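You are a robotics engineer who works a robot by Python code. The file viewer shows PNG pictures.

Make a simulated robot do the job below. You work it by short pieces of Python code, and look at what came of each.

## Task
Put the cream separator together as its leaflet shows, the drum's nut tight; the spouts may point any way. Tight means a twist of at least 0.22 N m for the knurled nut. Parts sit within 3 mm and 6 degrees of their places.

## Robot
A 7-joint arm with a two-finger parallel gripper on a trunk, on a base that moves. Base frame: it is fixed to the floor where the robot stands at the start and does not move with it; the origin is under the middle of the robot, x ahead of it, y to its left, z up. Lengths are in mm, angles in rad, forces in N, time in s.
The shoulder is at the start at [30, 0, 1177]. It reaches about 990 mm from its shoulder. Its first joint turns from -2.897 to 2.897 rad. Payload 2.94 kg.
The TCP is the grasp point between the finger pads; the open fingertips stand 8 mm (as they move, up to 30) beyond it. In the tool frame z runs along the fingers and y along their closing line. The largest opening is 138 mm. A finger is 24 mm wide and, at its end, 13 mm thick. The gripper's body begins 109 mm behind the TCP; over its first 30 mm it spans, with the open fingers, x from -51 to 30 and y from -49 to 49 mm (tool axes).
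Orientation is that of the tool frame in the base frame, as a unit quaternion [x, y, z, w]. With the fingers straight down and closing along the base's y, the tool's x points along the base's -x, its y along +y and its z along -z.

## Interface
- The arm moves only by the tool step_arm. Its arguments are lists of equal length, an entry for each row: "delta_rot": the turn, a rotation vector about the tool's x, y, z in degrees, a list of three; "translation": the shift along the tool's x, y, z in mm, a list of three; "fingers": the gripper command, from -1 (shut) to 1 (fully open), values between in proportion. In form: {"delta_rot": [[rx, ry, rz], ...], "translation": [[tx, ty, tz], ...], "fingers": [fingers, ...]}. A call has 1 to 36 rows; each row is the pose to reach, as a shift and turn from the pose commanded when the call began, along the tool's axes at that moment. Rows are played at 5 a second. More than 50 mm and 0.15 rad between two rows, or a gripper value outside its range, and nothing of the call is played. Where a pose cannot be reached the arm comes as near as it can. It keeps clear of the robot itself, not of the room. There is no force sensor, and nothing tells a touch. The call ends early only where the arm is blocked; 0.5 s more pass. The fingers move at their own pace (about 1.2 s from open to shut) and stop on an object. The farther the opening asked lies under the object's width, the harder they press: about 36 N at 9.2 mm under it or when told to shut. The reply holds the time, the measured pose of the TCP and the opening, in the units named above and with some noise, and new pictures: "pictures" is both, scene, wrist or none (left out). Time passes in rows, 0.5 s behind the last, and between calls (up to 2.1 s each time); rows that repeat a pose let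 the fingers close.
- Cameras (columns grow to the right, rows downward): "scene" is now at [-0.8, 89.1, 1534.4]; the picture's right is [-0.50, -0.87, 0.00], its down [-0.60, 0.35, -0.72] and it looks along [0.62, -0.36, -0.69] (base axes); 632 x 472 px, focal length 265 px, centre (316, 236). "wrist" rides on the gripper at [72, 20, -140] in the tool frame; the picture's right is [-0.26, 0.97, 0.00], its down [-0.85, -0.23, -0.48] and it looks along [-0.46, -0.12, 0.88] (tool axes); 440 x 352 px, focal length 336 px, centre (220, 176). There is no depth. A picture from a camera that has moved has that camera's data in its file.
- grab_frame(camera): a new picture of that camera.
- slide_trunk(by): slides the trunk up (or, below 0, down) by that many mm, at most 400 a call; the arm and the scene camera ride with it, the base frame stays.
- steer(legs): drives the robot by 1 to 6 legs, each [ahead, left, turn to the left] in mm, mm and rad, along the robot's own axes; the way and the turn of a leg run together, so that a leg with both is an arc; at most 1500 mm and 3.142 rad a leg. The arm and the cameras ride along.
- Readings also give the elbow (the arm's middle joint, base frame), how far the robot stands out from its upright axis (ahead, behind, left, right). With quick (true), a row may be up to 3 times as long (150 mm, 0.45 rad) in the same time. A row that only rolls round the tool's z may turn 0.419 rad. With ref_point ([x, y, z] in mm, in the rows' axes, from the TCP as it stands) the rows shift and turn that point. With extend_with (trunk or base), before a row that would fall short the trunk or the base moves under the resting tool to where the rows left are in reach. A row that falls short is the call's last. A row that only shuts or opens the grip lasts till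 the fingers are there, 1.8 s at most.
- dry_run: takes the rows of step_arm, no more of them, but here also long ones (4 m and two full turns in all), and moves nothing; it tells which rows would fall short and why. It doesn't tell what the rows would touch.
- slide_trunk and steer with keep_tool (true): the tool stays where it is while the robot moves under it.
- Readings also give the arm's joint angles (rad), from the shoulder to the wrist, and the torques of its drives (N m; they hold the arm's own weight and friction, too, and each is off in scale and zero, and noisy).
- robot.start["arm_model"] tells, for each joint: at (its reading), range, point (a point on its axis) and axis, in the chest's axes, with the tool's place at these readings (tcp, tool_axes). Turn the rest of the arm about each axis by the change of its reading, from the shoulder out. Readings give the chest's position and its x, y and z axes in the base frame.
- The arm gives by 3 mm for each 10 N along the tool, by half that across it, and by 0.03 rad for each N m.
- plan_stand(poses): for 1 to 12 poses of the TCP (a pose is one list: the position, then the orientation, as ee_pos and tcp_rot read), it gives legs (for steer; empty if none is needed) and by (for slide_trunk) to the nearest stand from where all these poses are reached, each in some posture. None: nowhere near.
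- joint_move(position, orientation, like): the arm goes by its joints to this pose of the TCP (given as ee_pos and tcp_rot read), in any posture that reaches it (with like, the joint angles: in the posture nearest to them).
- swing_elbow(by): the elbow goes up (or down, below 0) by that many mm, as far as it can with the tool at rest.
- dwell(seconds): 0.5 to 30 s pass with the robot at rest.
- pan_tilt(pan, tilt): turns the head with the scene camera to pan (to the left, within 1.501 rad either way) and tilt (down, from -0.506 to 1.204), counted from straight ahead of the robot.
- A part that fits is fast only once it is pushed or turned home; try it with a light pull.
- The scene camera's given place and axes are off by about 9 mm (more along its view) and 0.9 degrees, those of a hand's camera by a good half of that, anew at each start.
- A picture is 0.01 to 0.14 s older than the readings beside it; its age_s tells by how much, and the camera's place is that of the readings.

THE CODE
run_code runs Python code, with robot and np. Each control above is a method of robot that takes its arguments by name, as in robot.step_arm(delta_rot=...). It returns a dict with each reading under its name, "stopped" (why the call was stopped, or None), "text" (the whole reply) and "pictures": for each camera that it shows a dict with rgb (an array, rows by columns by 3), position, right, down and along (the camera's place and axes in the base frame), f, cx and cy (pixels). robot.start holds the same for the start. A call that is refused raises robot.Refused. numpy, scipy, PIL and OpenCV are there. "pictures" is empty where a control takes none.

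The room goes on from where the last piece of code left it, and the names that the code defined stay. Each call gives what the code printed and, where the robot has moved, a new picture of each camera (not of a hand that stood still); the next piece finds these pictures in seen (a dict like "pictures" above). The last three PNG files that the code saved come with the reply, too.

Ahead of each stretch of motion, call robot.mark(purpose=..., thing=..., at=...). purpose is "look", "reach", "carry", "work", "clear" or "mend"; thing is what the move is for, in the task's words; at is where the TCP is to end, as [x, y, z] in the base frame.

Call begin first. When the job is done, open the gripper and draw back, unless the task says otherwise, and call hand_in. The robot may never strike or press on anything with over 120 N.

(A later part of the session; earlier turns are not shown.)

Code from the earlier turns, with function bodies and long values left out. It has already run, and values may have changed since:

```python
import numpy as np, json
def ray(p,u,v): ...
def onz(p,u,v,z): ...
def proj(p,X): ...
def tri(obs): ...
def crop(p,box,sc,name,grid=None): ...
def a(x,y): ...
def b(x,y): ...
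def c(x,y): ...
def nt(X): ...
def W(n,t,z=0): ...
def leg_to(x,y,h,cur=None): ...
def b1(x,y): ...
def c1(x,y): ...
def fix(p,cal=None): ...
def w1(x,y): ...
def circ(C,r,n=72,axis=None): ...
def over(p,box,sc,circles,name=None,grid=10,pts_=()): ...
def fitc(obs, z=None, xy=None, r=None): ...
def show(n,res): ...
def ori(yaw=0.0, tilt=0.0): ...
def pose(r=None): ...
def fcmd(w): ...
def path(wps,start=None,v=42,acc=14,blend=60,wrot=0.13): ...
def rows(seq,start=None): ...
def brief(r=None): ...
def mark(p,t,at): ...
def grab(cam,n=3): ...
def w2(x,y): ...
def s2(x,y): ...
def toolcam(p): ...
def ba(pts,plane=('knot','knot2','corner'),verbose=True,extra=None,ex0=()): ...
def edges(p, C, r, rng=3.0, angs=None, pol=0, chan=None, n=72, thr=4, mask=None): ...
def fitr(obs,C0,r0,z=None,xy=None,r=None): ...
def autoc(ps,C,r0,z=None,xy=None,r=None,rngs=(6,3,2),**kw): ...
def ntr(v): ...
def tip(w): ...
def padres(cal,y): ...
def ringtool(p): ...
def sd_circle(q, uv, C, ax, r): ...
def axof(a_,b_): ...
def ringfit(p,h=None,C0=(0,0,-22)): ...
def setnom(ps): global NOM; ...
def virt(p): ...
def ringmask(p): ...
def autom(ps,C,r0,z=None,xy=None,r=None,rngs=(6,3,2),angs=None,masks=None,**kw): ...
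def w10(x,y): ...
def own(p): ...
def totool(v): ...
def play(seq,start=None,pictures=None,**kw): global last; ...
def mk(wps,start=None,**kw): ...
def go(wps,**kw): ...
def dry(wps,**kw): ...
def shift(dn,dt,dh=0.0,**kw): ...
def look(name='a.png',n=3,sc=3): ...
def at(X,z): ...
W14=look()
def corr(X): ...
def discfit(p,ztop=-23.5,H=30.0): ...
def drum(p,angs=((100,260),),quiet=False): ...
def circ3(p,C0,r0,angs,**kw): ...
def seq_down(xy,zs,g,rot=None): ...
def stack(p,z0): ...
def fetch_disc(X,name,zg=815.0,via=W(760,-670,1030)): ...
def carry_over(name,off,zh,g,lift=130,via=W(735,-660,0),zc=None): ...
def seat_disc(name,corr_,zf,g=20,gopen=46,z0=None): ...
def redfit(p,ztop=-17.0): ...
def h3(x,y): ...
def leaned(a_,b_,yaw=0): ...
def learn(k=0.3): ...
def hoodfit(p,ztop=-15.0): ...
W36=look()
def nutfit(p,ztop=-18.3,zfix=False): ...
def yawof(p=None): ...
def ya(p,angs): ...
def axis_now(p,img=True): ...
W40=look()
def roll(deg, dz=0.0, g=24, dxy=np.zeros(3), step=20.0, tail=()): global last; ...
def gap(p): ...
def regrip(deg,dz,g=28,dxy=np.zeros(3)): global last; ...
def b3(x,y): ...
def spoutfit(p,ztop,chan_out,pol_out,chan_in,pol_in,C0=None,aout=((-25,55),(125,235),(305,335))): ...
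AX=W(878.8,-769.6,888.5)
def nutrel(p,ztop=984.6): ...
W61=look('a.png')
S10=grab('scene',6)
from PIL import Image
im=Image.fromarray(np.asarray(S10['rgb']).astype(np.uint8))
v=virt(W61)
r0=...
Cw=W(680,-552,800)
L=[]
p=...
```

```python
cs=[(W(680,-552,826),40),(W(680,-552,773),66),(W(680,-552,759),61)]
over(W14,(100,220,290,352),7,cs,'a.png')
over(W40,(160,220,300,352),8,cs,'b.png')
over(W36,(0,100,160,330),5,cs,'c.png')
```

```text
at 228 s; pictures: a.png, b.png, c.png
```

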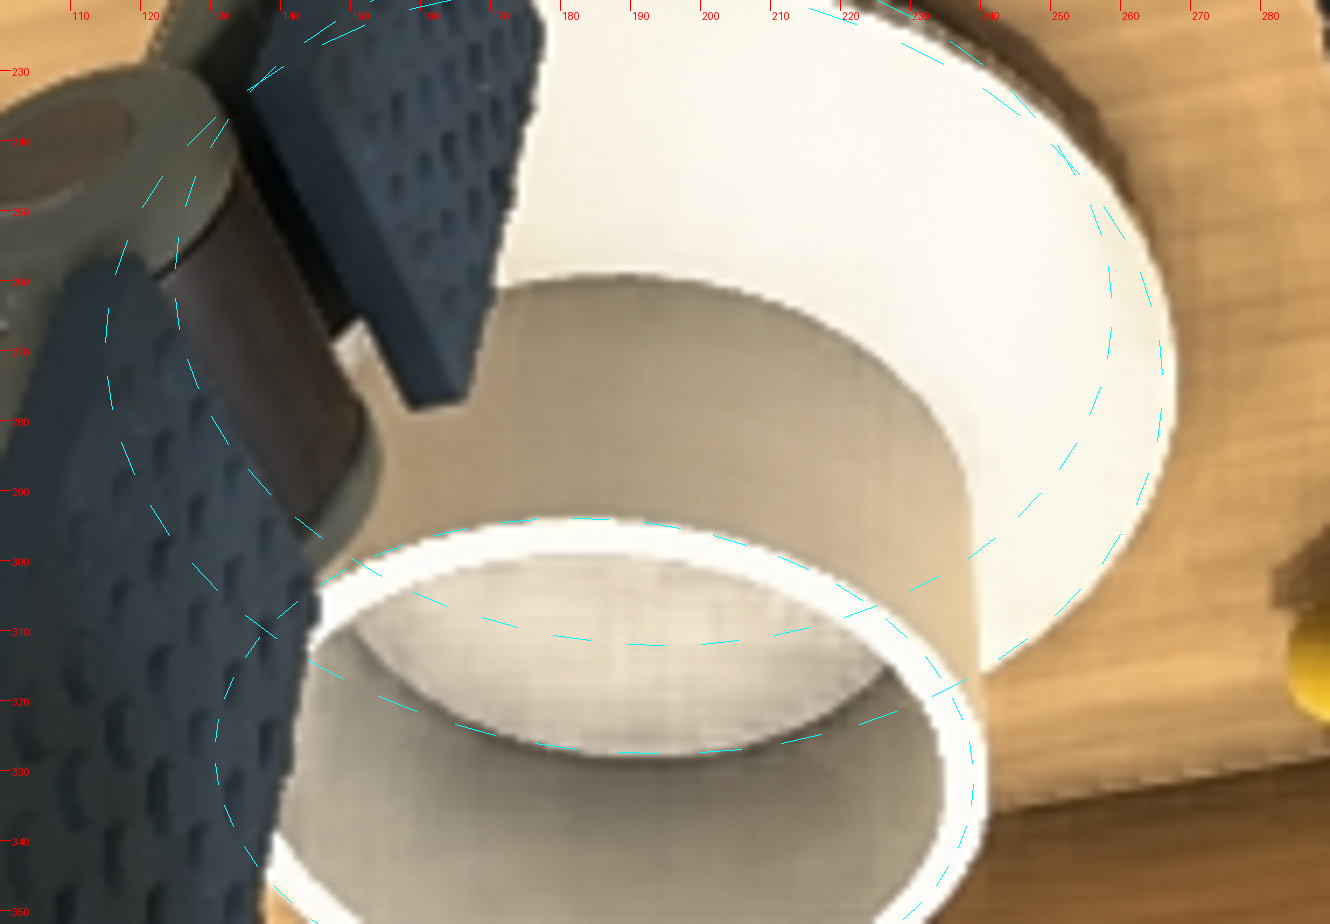

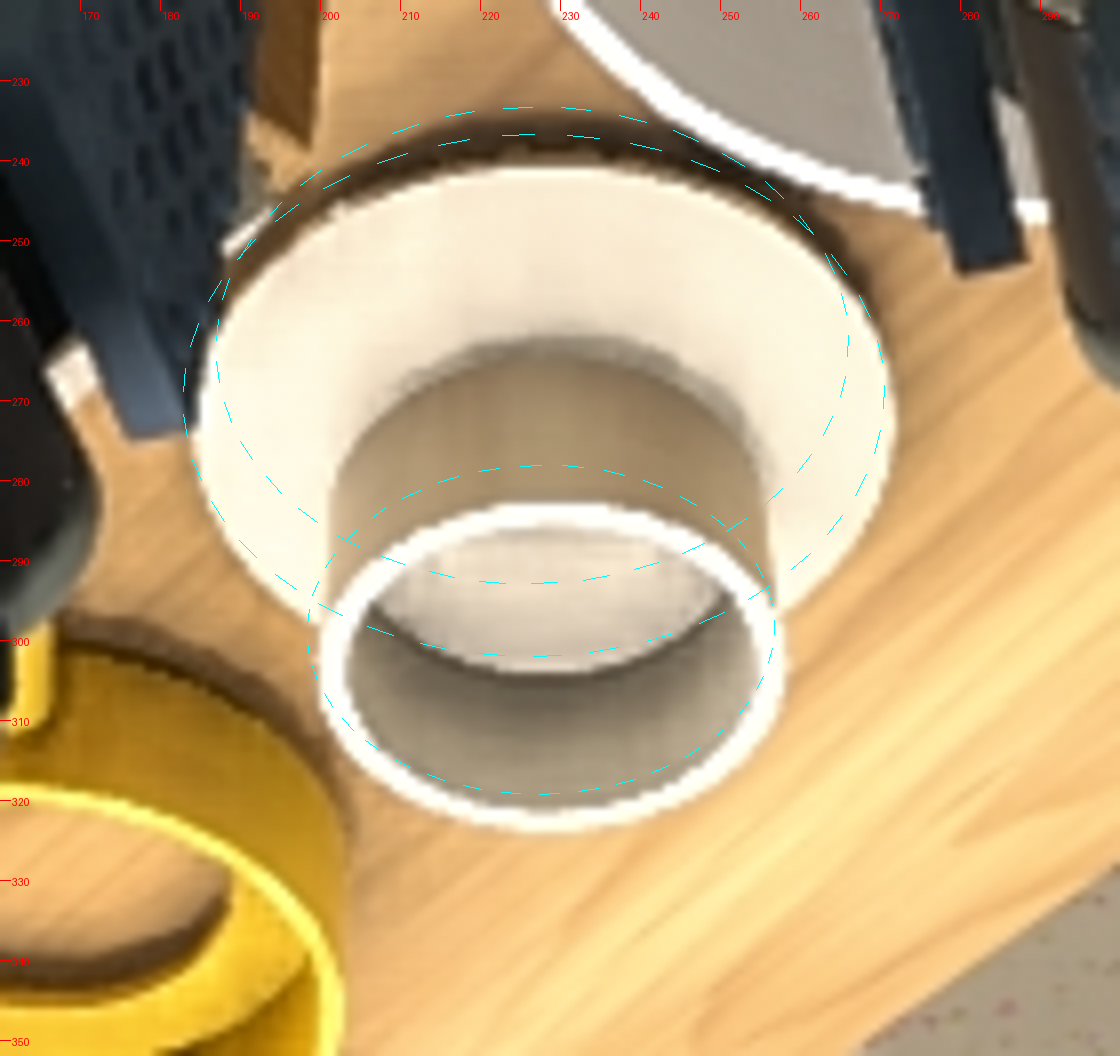

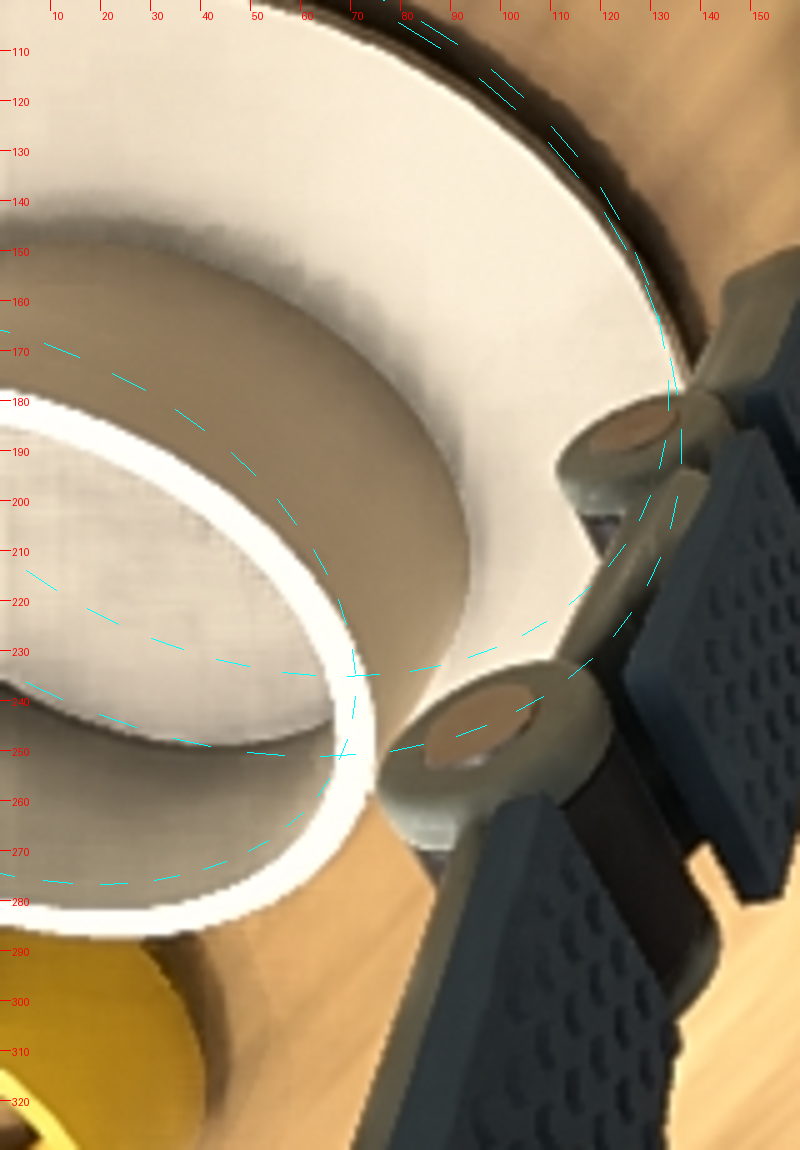

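```python
def tr(f,*a,**k):
    try: return f(*a,**k)
    except Exception as e: print('err',e)
# hand-picked points
def P(box,sc,pts): return [(box[0]+x/sc-0.5,box[1]+y/sc-0.5) for x,y in pts]
o14=P((100,220),7,[(400,553),(590,518),(760,553),(900,630),(987,770),(975,870),(330,590)])
o40=P((160,220),8,[(320,660),(400,545),(550,503),(700,545),(787,665),(720,785),(555,830),(390,783)])
o36=P((0,100),5,[(10,392),(150,440),(290,540),(375,740),(330,860),(200,925),(100,935)])
show('cup top',fitc([(W14,o14),(W40,o40),(W36,o36)]))
show('cup top 40+36',fitc([(W40,o40),(W36,o36)]))
f14=P((100,220),7,[(870,10),(1050,120),(1150,270),(1177,390),(1140,530),(1000,660)])
f40=P((160,220),8,[(195,430),(250,270),(400,190),(550,165),(720,200),(850,290),(897,420),(860,530),(790,600),(250,560)])
f36=P((0,100),5,[(240,0),(400,65),(530,170),(640,310),(675,385)])
show('flange',fitc([(W14,f14),(W40,f40),(W36,f36)]))
j14=P((100,220),7,[(500,288),(630,274),(800,310),(920,400),(970,490)])
j36=P((0,100),5,[(10,243),(150,252),(300,315),(420,420),(470,560)])
j40=P((160,220),8,[(340,470),(430,385),(550,357),(680,385),(755,460)])
show('junction',fitc([(W14,j14),(W40,j40),(W36,j36)]))
```

```text
cup top [ 675.7 -550.2  830.2] D 80.4 rms 0.71
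cup top 40+36 [ 674.7 -548.1  827.7] D 80.2 rms 0.4
flange [ 676.6 -549.3  775.1] D 130.5 rms 0.7
junction [ 675.4 -549.9  796.7] D 80.1 rms 0.5
at 228 s; pictures: none, as the robot has not moved
```

```python
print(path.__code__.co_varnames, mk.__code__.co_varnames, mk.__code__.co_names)
Cw=W(675.5,-549.8)
wps=[(W(765,-738,1012),ori(0),120),(W(680,-570,950),ori(0),106),(at(Cw,882),ori(0),106)]
s=mk(wps)
for x in s: print(np.round(nt(x[0])),round(x[2]))
dry(wps)
```

```text
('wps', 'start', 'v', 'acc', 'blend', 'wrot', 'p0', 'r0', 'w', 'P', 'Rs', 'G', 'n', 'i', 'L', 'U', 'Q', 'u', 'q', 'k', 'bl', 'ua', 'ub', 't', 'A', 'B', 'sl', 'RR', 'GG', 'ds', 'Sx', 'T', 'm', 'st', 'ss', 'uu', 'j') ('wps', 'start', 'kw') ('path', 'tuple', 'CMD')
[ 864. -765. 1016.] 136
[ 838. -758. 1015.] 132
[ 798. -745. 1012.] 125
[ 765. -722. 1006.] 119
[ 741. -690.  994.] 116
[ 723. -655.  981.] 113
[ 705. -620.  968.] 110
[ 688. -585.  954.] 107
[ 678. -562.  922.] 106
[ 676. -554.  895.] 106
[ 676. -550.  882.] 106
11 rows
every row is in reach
at 228 s; pictures: scene, wrist
```

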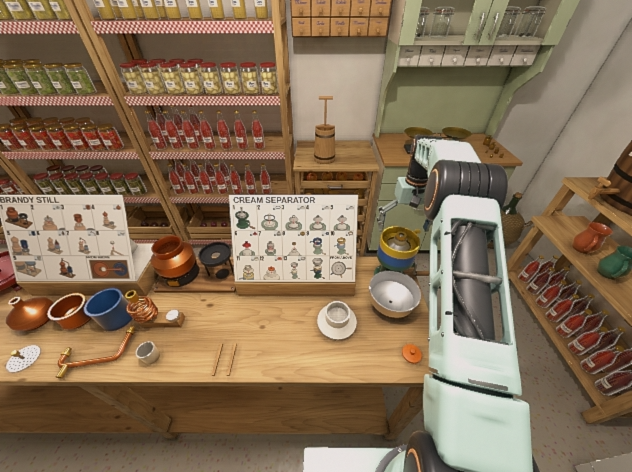

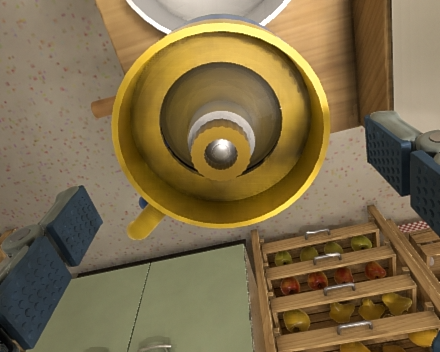

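```python
mark('reach','white float chamber',at(Cw,882))
go(wps)
W62=look('a.png')
```

```text
t 230.3 tcp [ 675.8 -549.8  881.9] yaw -0.05 lean n -0.27 t 0.19 grip 105.8 stopped None
   q [-0.166, 0.791, 0.007, 1.892, -0.002, 0.463, 0.169] tau [0.27, -15.01, -0.83, -3.68, 0.3, 0.13, 0.0] chest [ 188.4 -628.4 1224.2] hd -0.358
   meas-cmd [ 0.3  0.  -0.1]
at 230 s; pictures: scene, wrist, a.png
```

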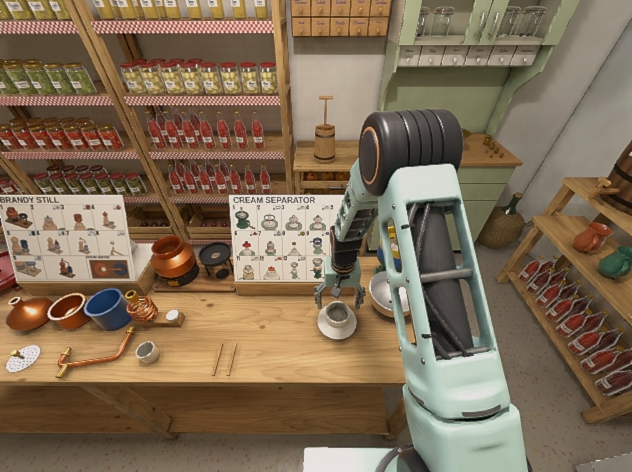

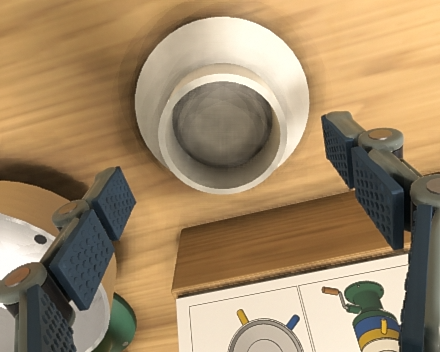

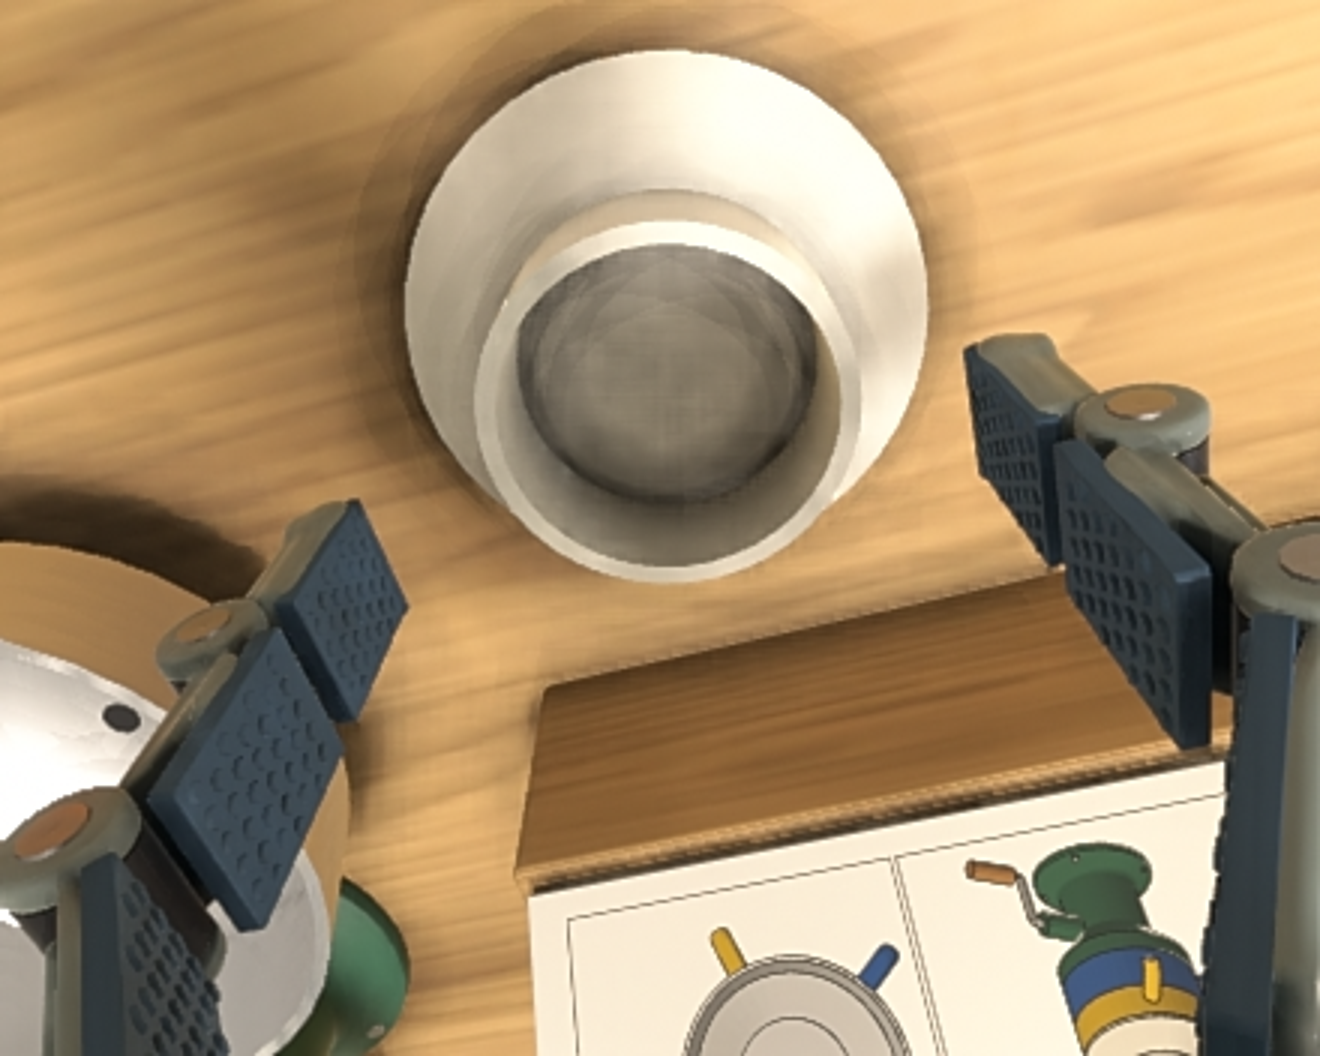

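```python
v=virt(W62)
out=[b(*q) for q in [(475,410),(500,505),(570,560),(670,582),(770,558),(840,490),(861,400),(820,290),(750,237),(670,220),(580,242),(510,300)]]
inn=[b(*q) for q in [(497,410),(525,490),(590,548),(670,567),(760,543),(820,480),(840,400),(810,310),(750,262),(670,243),(580,265),(520,320)]]
fl=[b(*q) for q in [(405,310),(440,190),(540,85),(670,50),(800,88),(890,180),(928,310),(900,420),(850,485),(440,430),(490,495)]]
for q,nm in [(v,'virt'),(own(W62),'own')]:
    show(nm+' out r40',fitc([(q,out)],r=40))
    r1=fitc([(q,out)],r=40)
    show(nm+' inn',fitc([(q,inn)],z=r1[0][2] if hasattr(r1[0],'__len__') else None))
    show(nm+' flange r66',fitc([(q,fl)],r=66))
print(r1)
```

```text
virt out r40 [  3.   -0.4 -53.1] D 80 rms 0.67
virt inn [  2.5  -0.1 -53.1] D 71.0 rms 0.42
virt flange r66 [-153.3   39.3  388.8] D 132 rms 0.58
own out r40 [ 678.6 -550.   828.6] D 80 rms 0.66
own inn [ 678.1 -549.7  828.6] D 71.0 rms 0.41
own flange r66 [ 679.1 -549.9  772.5] D 132 rms 0.56
(array([ 445.13615741, -751.59782331,  828.58506253]), 40, 0.6614650178733628)
at 230 s; pictures: none, as the robot has not moved
```

```python
q=own(W62)
r1=circ3(q,W(678.3,-549.9,828.6),40,((0,110),(250,360)),r=40,rngs=(2,1.5,1.2)); show('outer',r1)
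r2=circ3(q,W(678.3,-549.9,828.6),35.6,((0,60),(120,240),(300,360)),z=r1[0][2],rngs=(2,1.5,1.2)); show('inner',r2)
r3=circ3(q,W(679,-549.9,772.5),66,((60,300),),r=66,rngs=(2,1.5,1.2)); show('flange',r3)
r4=circ3(q,W(678.3,-549.9,828.6),36,((0,60),(120,240),(300,360)),r=36,rngs=(2,1.5,1.2)); show('inner36',r4)
over(q,(120,0,330,210),6,[(r1[0],r1[1]),(r2[0],r2[1]),(r3[0],r3[1]),(at(r2[0],798),r2[1])],'a.png')
```

```text
outer [ 678.8 -550.   827.7] D 80 rms 0.12
inner [ 678.8 -549.9  827.7] D 71.3 rms 0.11
flange [ 678.6 -549.9  774. ] D 132 rms 0.13
inner36 [ 679.5 -550.1  825.9] D 72 rms 0.11
at 230 s; pictures: a.png
```

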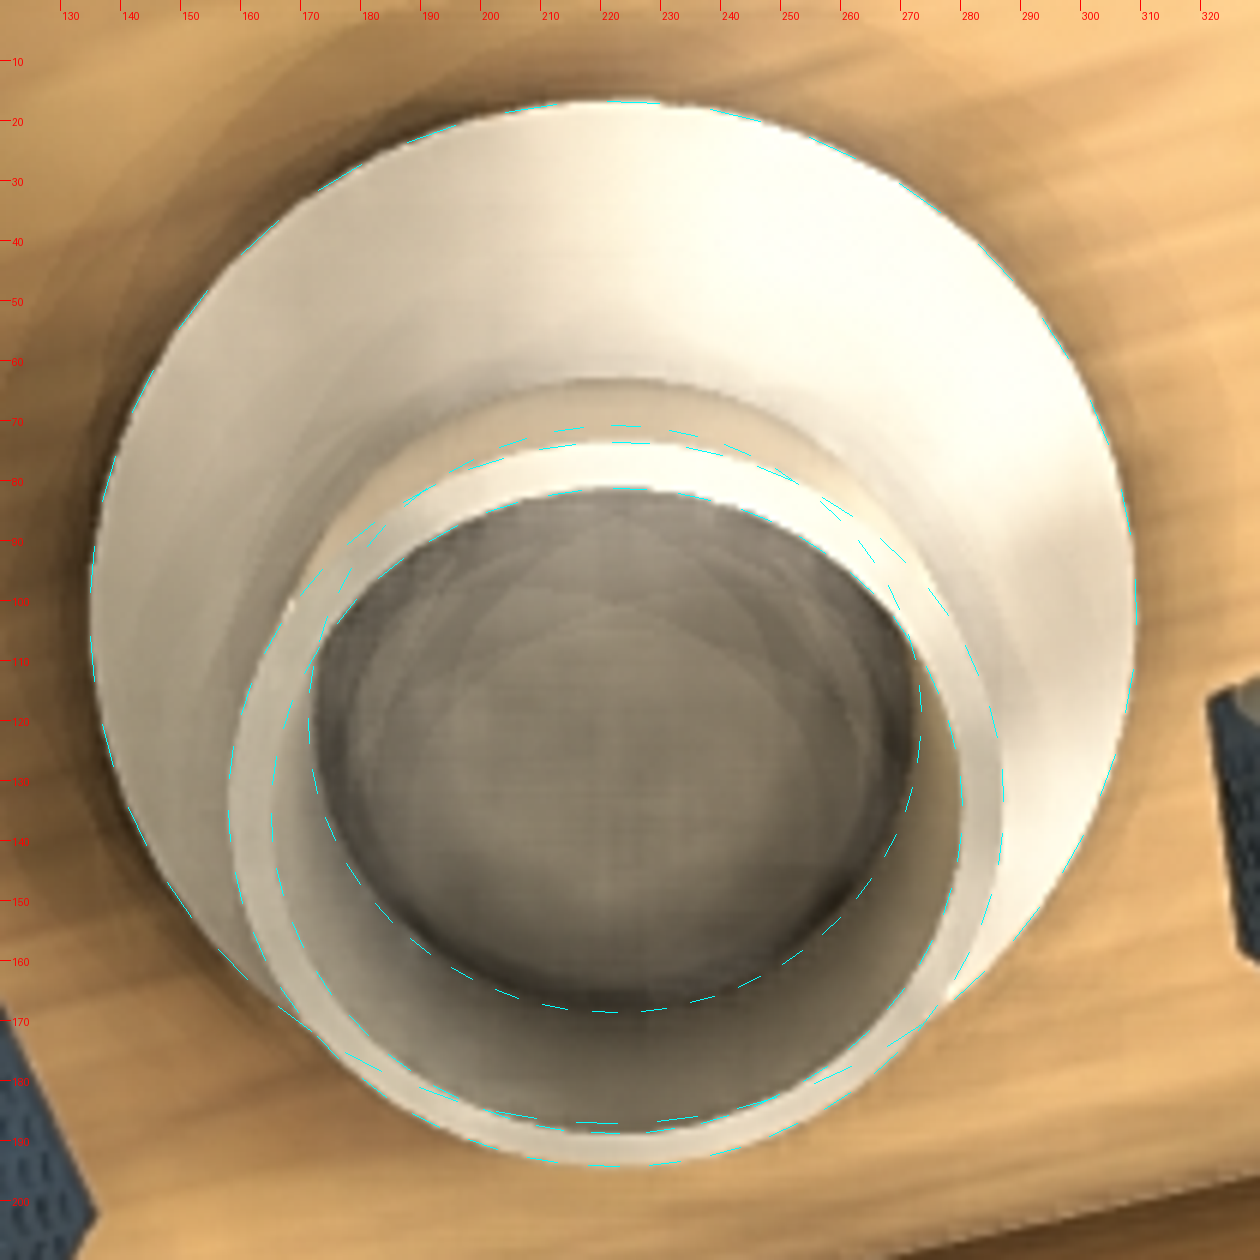

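```python
Cw=W(677.2,-549.5)
mark('reach','white float chamber',at(Cw,829.5))
s=[(at(Cw,z),ori(0),g) for z,g in [(870,104),(850,102),(836,100),(830,96),(829.5,84),(829.5,71),(829.5,71)]]
play(s)
W63=look('a.png')
```

```text
t 232.6 tcp [ 676.3 -550.4  830.2] yaw -0.05 lean n -0.27 t 0.19 grip 80.0 stopped None
   q [-0.168, 0.916, 0.005, 1.855, -0.002, 0.372, 0.169] tau [0.0, -15.21, -0.7, -3.73, 0.22, 0.24, -0.06] chest [ 188.4 -628.4 1224.2] hd -0.358
   meas-cmd [-0.9 -0.9  0.7]
at 233 s; pictures: scene, wrist, a.png
```

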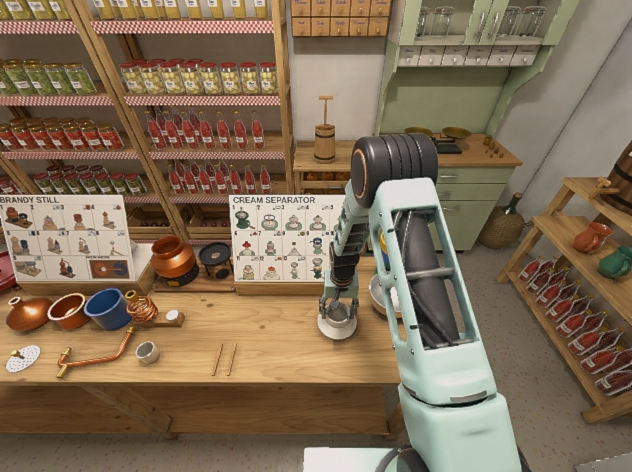

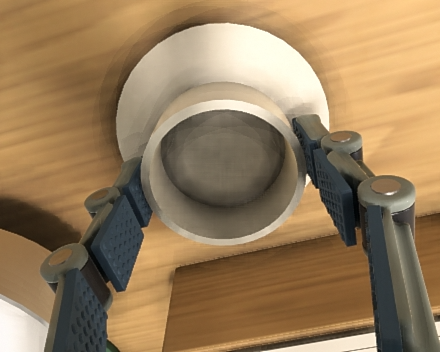

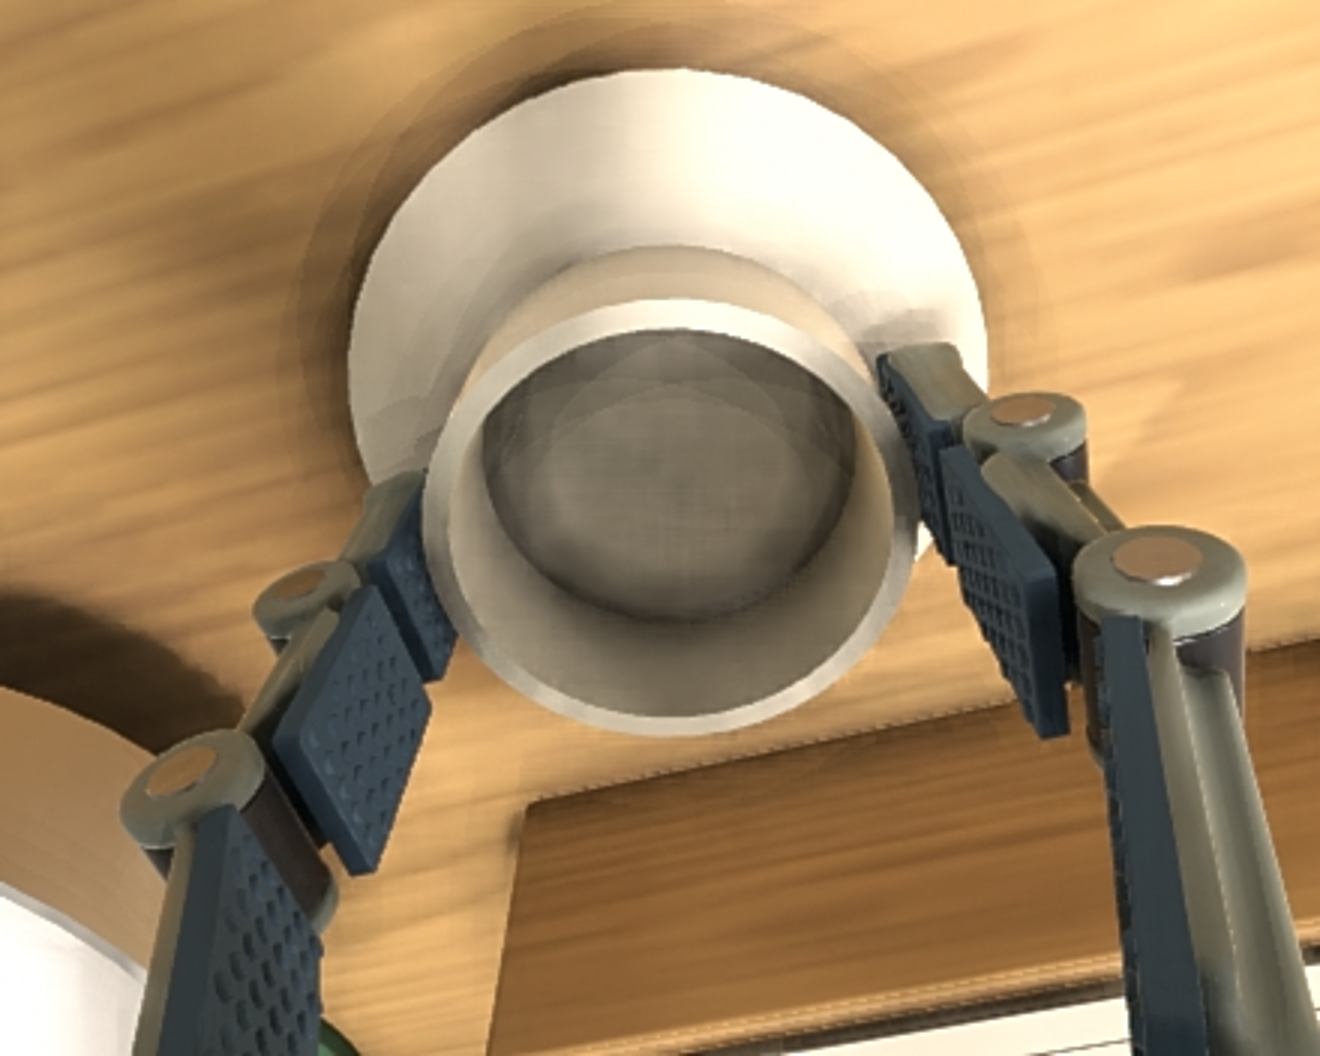

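```python
def whitefit(p,z0=-2.5,img=True,C0=None):
    q=virt(p)
    C0=W(2.4,0,z0) if C0 is None else C0
    r1=circ3(q,C0,40,((0,50),(130,230),(310,360)),r=40,rngs=(2.5,1.5,1.2)); show('outer',r1)
    r2=circ3(q,r1[0],35.65,((0,60),(120,240),(300,360)),r=35.65,rngs=(2,1.5,1.2)); show('inner',r2)
    r3=circ3(q,r1[0]+[0,0,-53.7],66,((110,250),),r=66,rngs=(3,1.5,1.2)); show('flange r',r3)
    r4=circ3(q,r1[0]+[0,0,-53.7],66,((110,250),),r=66,z=r2[0][2]-53.7,rngs=(3,1.5,1.2)); show('flange rz',r4)
    if img: over(q,(100,0,350,260),5,[(r1[0],r1[1]),(r2[0],r2[1]),(r4[0],r4[1])],'b.png')
    return r1,r2,r4
wf=whitefit(W63)
```

```text
outer [ 3.1 -0.2 -1.5] D 80 rms 0.11
inner [ 3.1 -0.2 -1.6] D 71.3 rms 0.11
flange r [  3.3  -0.4 -55.8] D 132 rms 0.19
flange rz [  3.3  -0.3 -55.3] D 132 rms 0.2
at 233 s; pictures: b.png
```

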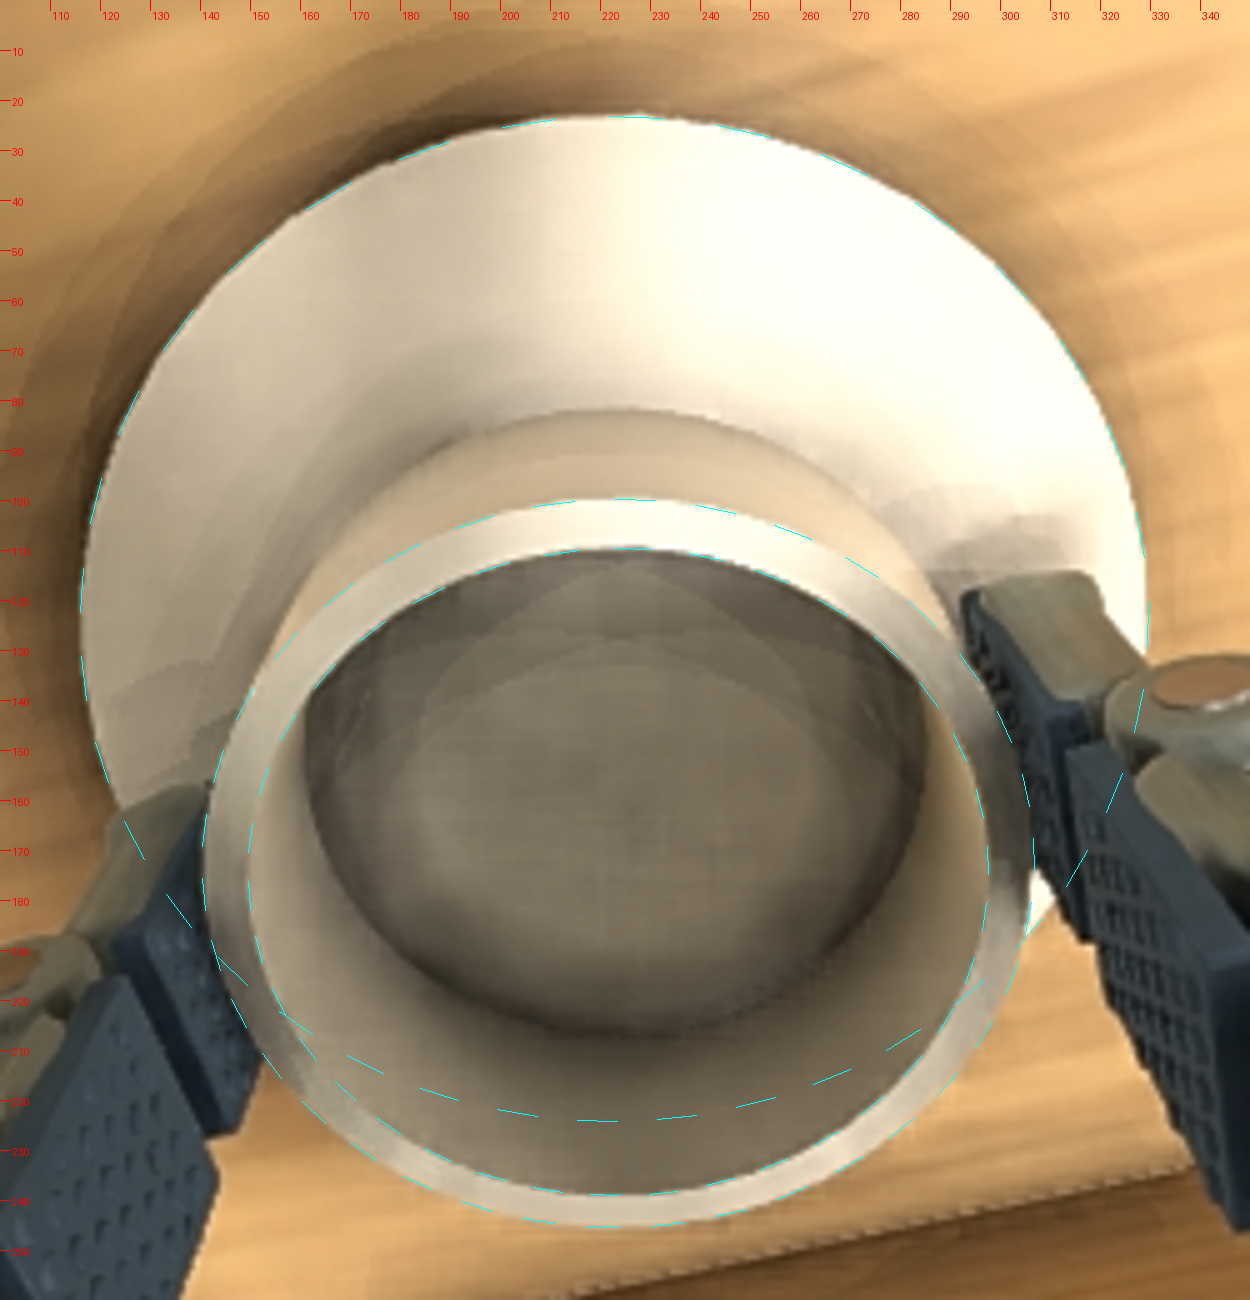

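```python
Tw=W(876.8,-768.7)
wps=[(at(Cw,915),ori(0),71),(W(722,-680,1062),ori(0),71),(W(800,-752,1078),ori(0),71),(at(Tw,1074),ori(0),71),(at(Tw,1060),ori(0),71)]
s=mk(wps)
for x in s: print(np.round(nt(x[0])),round(x[2]))
rr=rows(s)
d=robot.dry_run(**rr) if isinstance(rr,dict) else None
print(d['text'][:300] if d else rr)
```

```text
[ 677. -550.  843.] 71
[ 677. -550.  869.] 71
[ 679. -555.  908.] 71
[ 685. -573.  942.] 71
[ 694. -599.  971.] 71
[ 703. -624.  999.] 71
[ 712. -650. 1028.] 71
[ 727. -677. 1052.] 71
[ 750. -705. 1067.] 71
[ 778. -732. 1073.] 71
[ 812. -752. 1076.] 71
[ 850. -763. 1075.] 71
[ 875. -768. 1073.] 71
[ 877. -769. 1060.] 71
every row is in reach
at 233 s; pictures: scene, wrist
```

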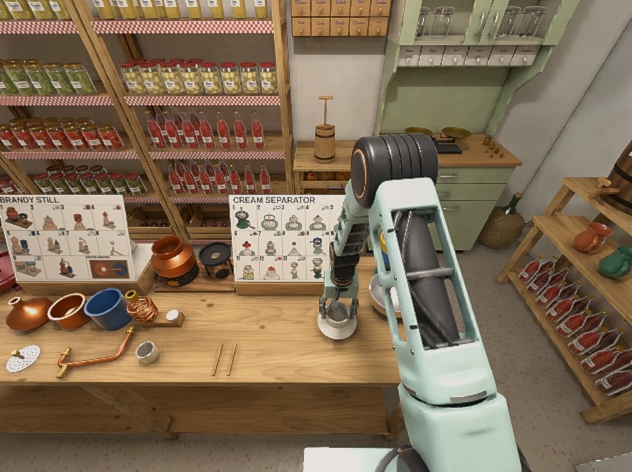

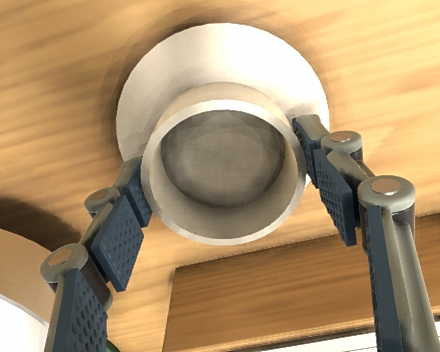

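```python
mark('carry','white float chamber',at(Tw,1060))
go(wps)
W64=look('a.png')
wf=whitefit(W64,C0=W(3.1,-0.2,-1.5))
```

```text
t 235.8 tcp [ 876.3 -769.9 1060.3] yaw -0.05 lean n -0.27 t 0.19 grip 80.0 stopped None
   q [0.208, 1.025, -0.009, 0.789, 0.009, 1.333, -0.216] tau [0.0, -19.9, -0.66, -7.66, 0.24, 0.04, -0.11] chest [ 188.5 -628.4 1224.2] hd -0.358
   meas-cmd [-0.5 -1.2  0.3]
outer [ 3.  -0.2 -1.5] D 80 rms 0.11
inner [ 3.2 -0.2 -1.7] D 71.3 rms 0.12
flange r [  3.2  -0.3 -55.7] D 132 rms 0.16
flange rz [  3.2  -0.3 -55.4] D 132 rms 0.19
at 236 s; pictures: scene, wrist, a.png, b.png
```

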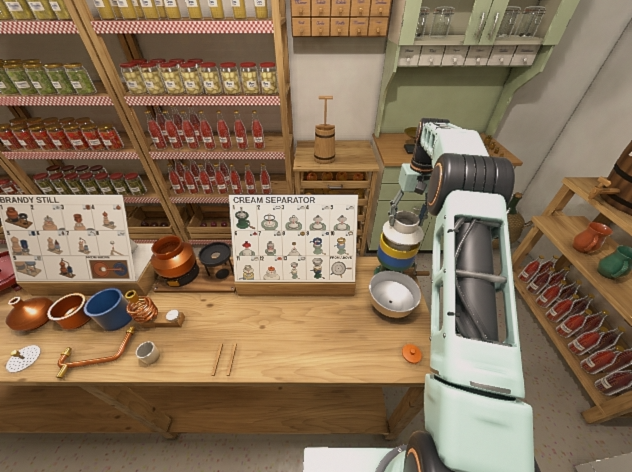

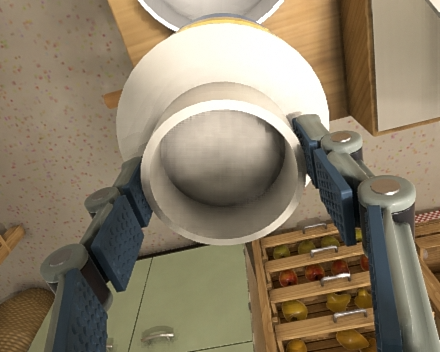

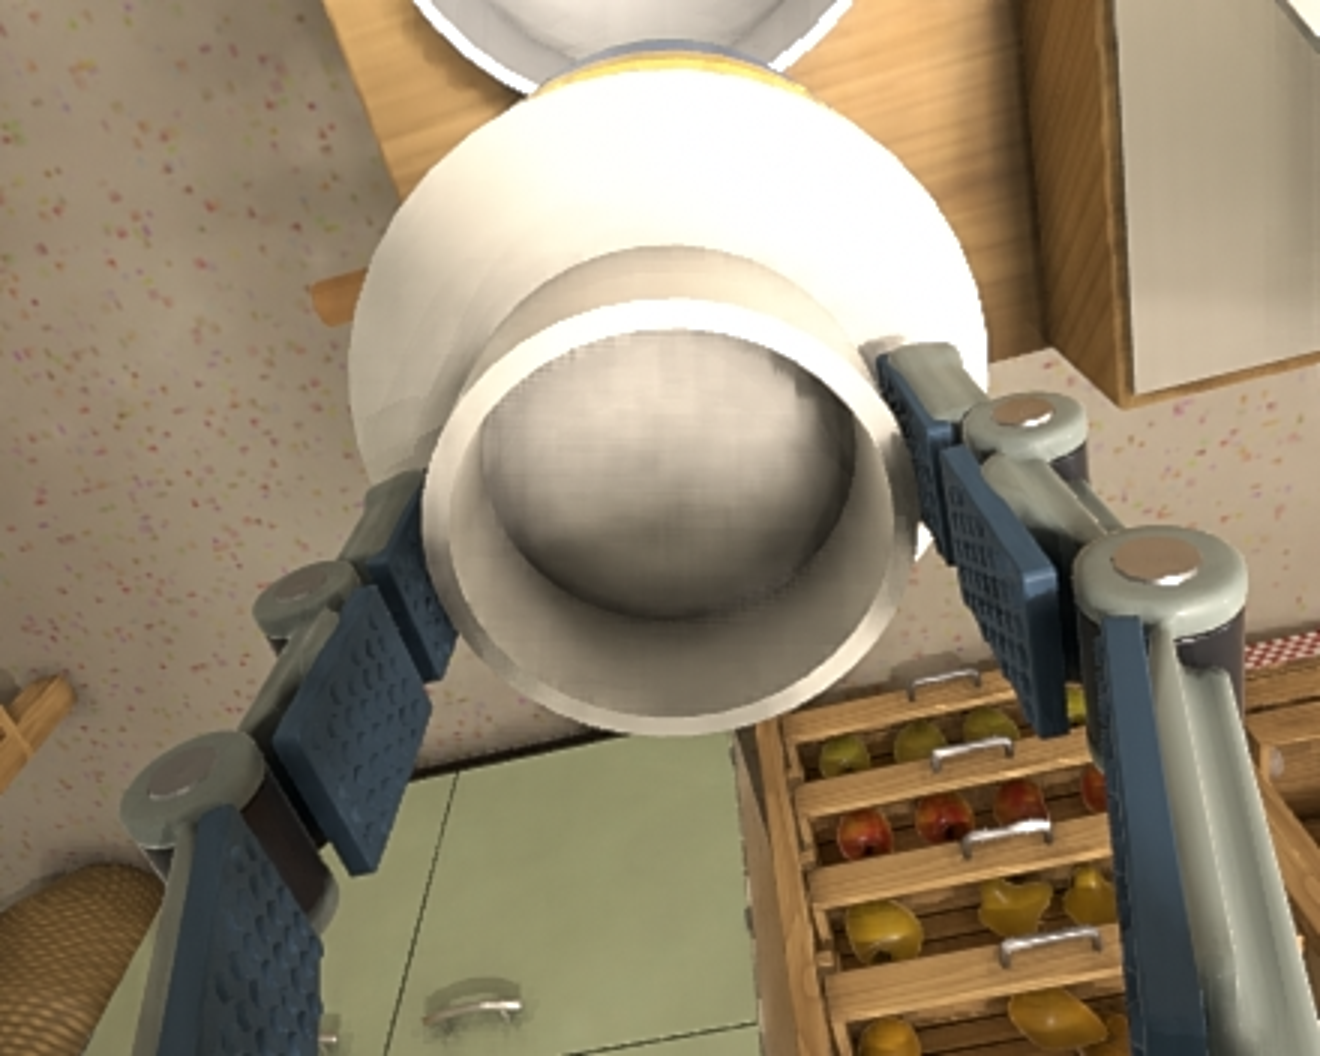

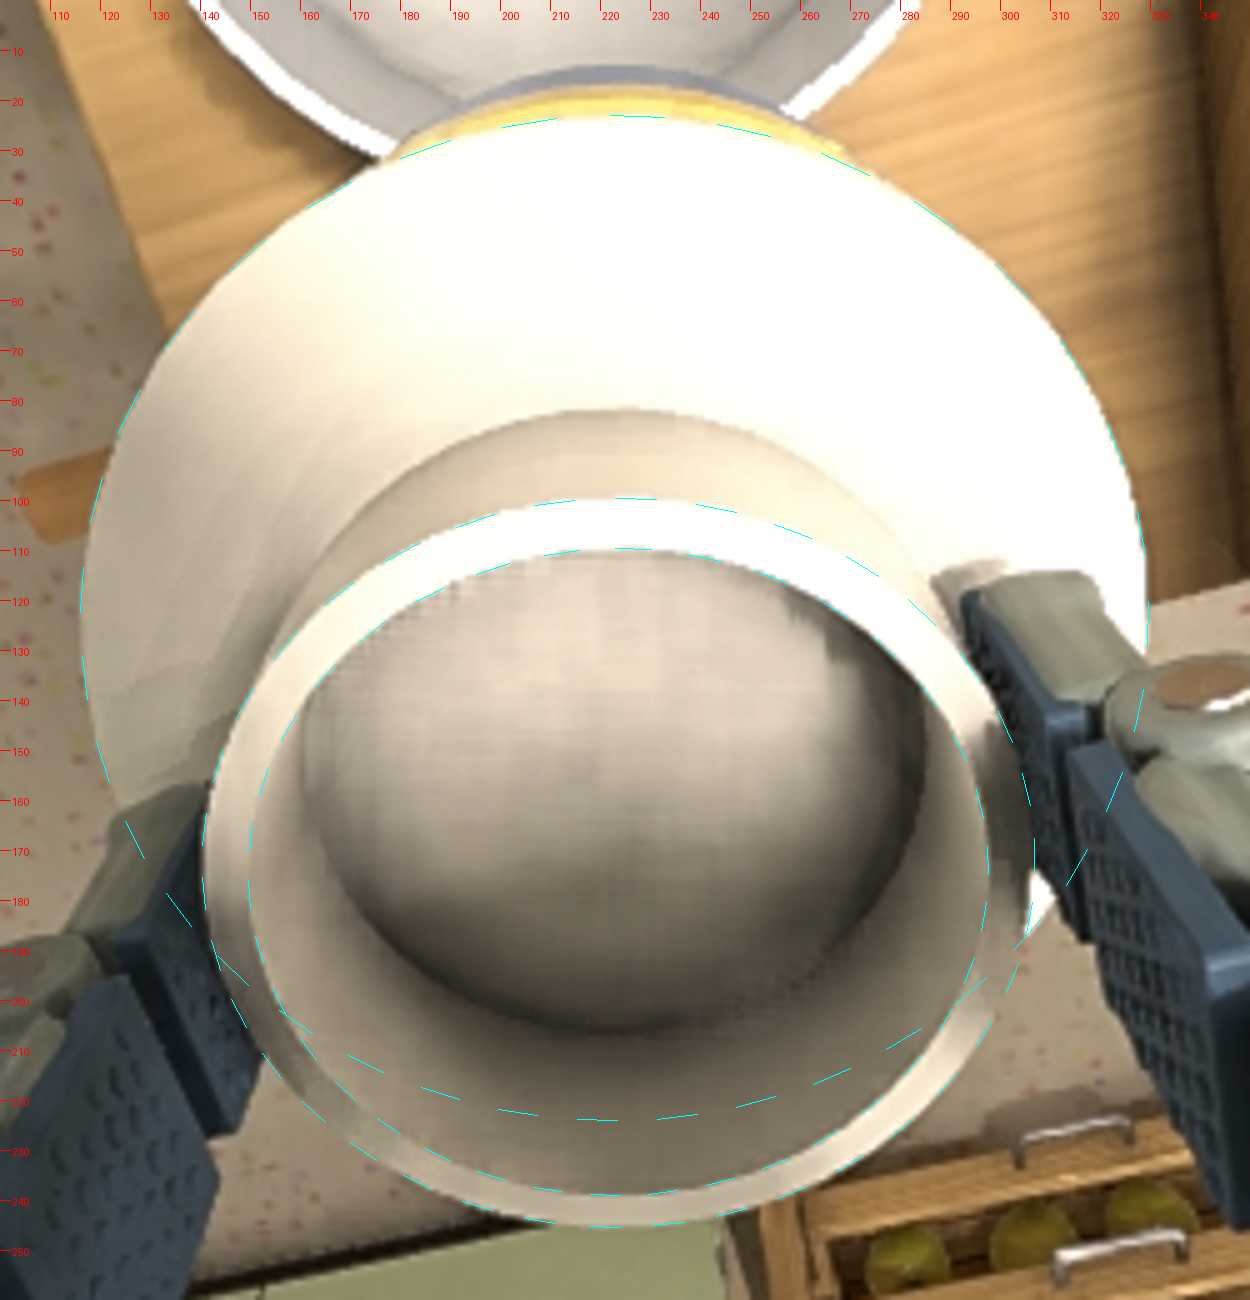

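```python
q=virt(W64); zy=967.3-1060.3
Cy=W(3.0,0.6,zy)
ry=circ3(q,Cy,66,((135,196),),r=66,z=zy,rngs=(1.0,0.8,0.8),chan=2,pol=1); show('yellow outer',ry)
over(q,(165,5,285,45),11,[(ry[0],66),(Cy,66),(at(Cy,zy-32),66)],'a.png')
q0=virt(W61)
r0=circ3(q0,W(3.3,0.2,-48.5),66,((0,360),),r=66,rngs=(1.5,1.2,1)); show('W61 yellow',r0)
over(q0,(165,5,285,45),11,[(r0[0],66),(r0[0]+[0,0,-32],66)],'b.png')
# bowl rim in both
for nm,p in [('61',W61),('64',W64)]:
    qq=own(p)
    rb=tr(circ3,qq,W(752,-748,850),85,((-75,-35),(25,60)),rngs=(6,3,2),r=85,z=850)
    if rb: show('bowl '+nm,rb)
```

```text
Traceback (most recent call last):
  File "code107", line 3, in <module>
    ry=circ3(q,Cy,66,((135,196),),r=66,z=zy,rngs=(1.0,0.8,0.8),chan=2,pol=1); show('yellow outer',ry)
  File "code41", line 3, in circ3
    return autom([p],C0,r0,angs=[angs],**kw)
  File "code30", line 9, in autom
    obs=[(p,edges(p,C,rr,g_,angs=angs[i] if angs else None,mask=masks[i] if masks else None,**kw)) for i,p in enumerate(ps)]
            ~~~~~^^^^^^^^^^^^^^^^^^^^^^^^^^^^^^^^^^^^^^^^^^^^^^^^^^^^^^^^^^^^^^^^^^^^^^^^^^^^^^^^
  File "code18", line 6, in edges
    if chan is not None: img=(img@np.array(chan,float))[...,None]
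                              ~~~^~~~~~~~~~~~~~~~~~~~~
ValueError: matmul: Input operand 1 does not have enough dimensions (has 0, gufunc core with signature (n?,k),(k,m?)->(n?,m?) requires 1)
at 236 s; pictures: none, as the robot has not moved
```

```python
q=virt(W64); zy=967.3-1060.3
Cy=W(3.0,0.6,zy)
over(q,(165,5,285,45),11,[(Cy,66),(at(Cy,zy-32),66)],'a.png')
q0=virt(W61)
r0=circ3(q0,W(3.3,0.2,-48.5),66,((0,360),),r=66,rngs=(1.5,1.2,1)); show('W61 yellow',r0)
over(q0,(165,5,285,45),11,[(r0[0],66),(r0[0]+[0,0,-32],66)],'b.png')
# yellow/blue boundary (hue step) in both pictures
for nm,qq,C in [('61',q0,r0[0]+[0,0,-32]),('64',q,at(Cy,zy-32))]:
    rb=tr(circ3,qq,C,66,((140,190),),r=66,z=C[2],rngs=(1.2,1,1),chan=(1,0,-1))
    if rb: show('y/b '+nm,rb)
for nm,p in [('61',W61),('64',W64)]:
    qq=own(p)
    rb=tr(circ3,qq,W(752,-748,850),85,((-75,-35),(25,60)),rngs=(6,3,2),r=85,z=850,chan=(0,0,1),pol=-1)
    if rb: show('bowl '+nm,rb)
```

```text
W61 yellow [  2.3  -1.3 -49.8] D 132 rms 0.18
y/b 61 [  2.6  -1.2 -81.8] D 132 rms 0.1
numpy/_core/fromnumeric.py:3860: RuntimeWarning: Mean of empty slice.
  return _methods._mean(a, axis=axis, dtype=dtype,
numpy/_core/_methods.py:144: RuntimeWarning: invalid value encountered in scalar divide
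  ret = ret.dtype.type(ret / rcount)
y/b 64 [   3.     0.6 -125. ] D 132 rms nan
bowl 61 [ 753.4 -747.7  850. ] D 170 rms 0.09
bowl 64 [ 755.5 -746.3  850. ] D 170 rms 0.18
at 236 s; pictures: a.png, b.png
```

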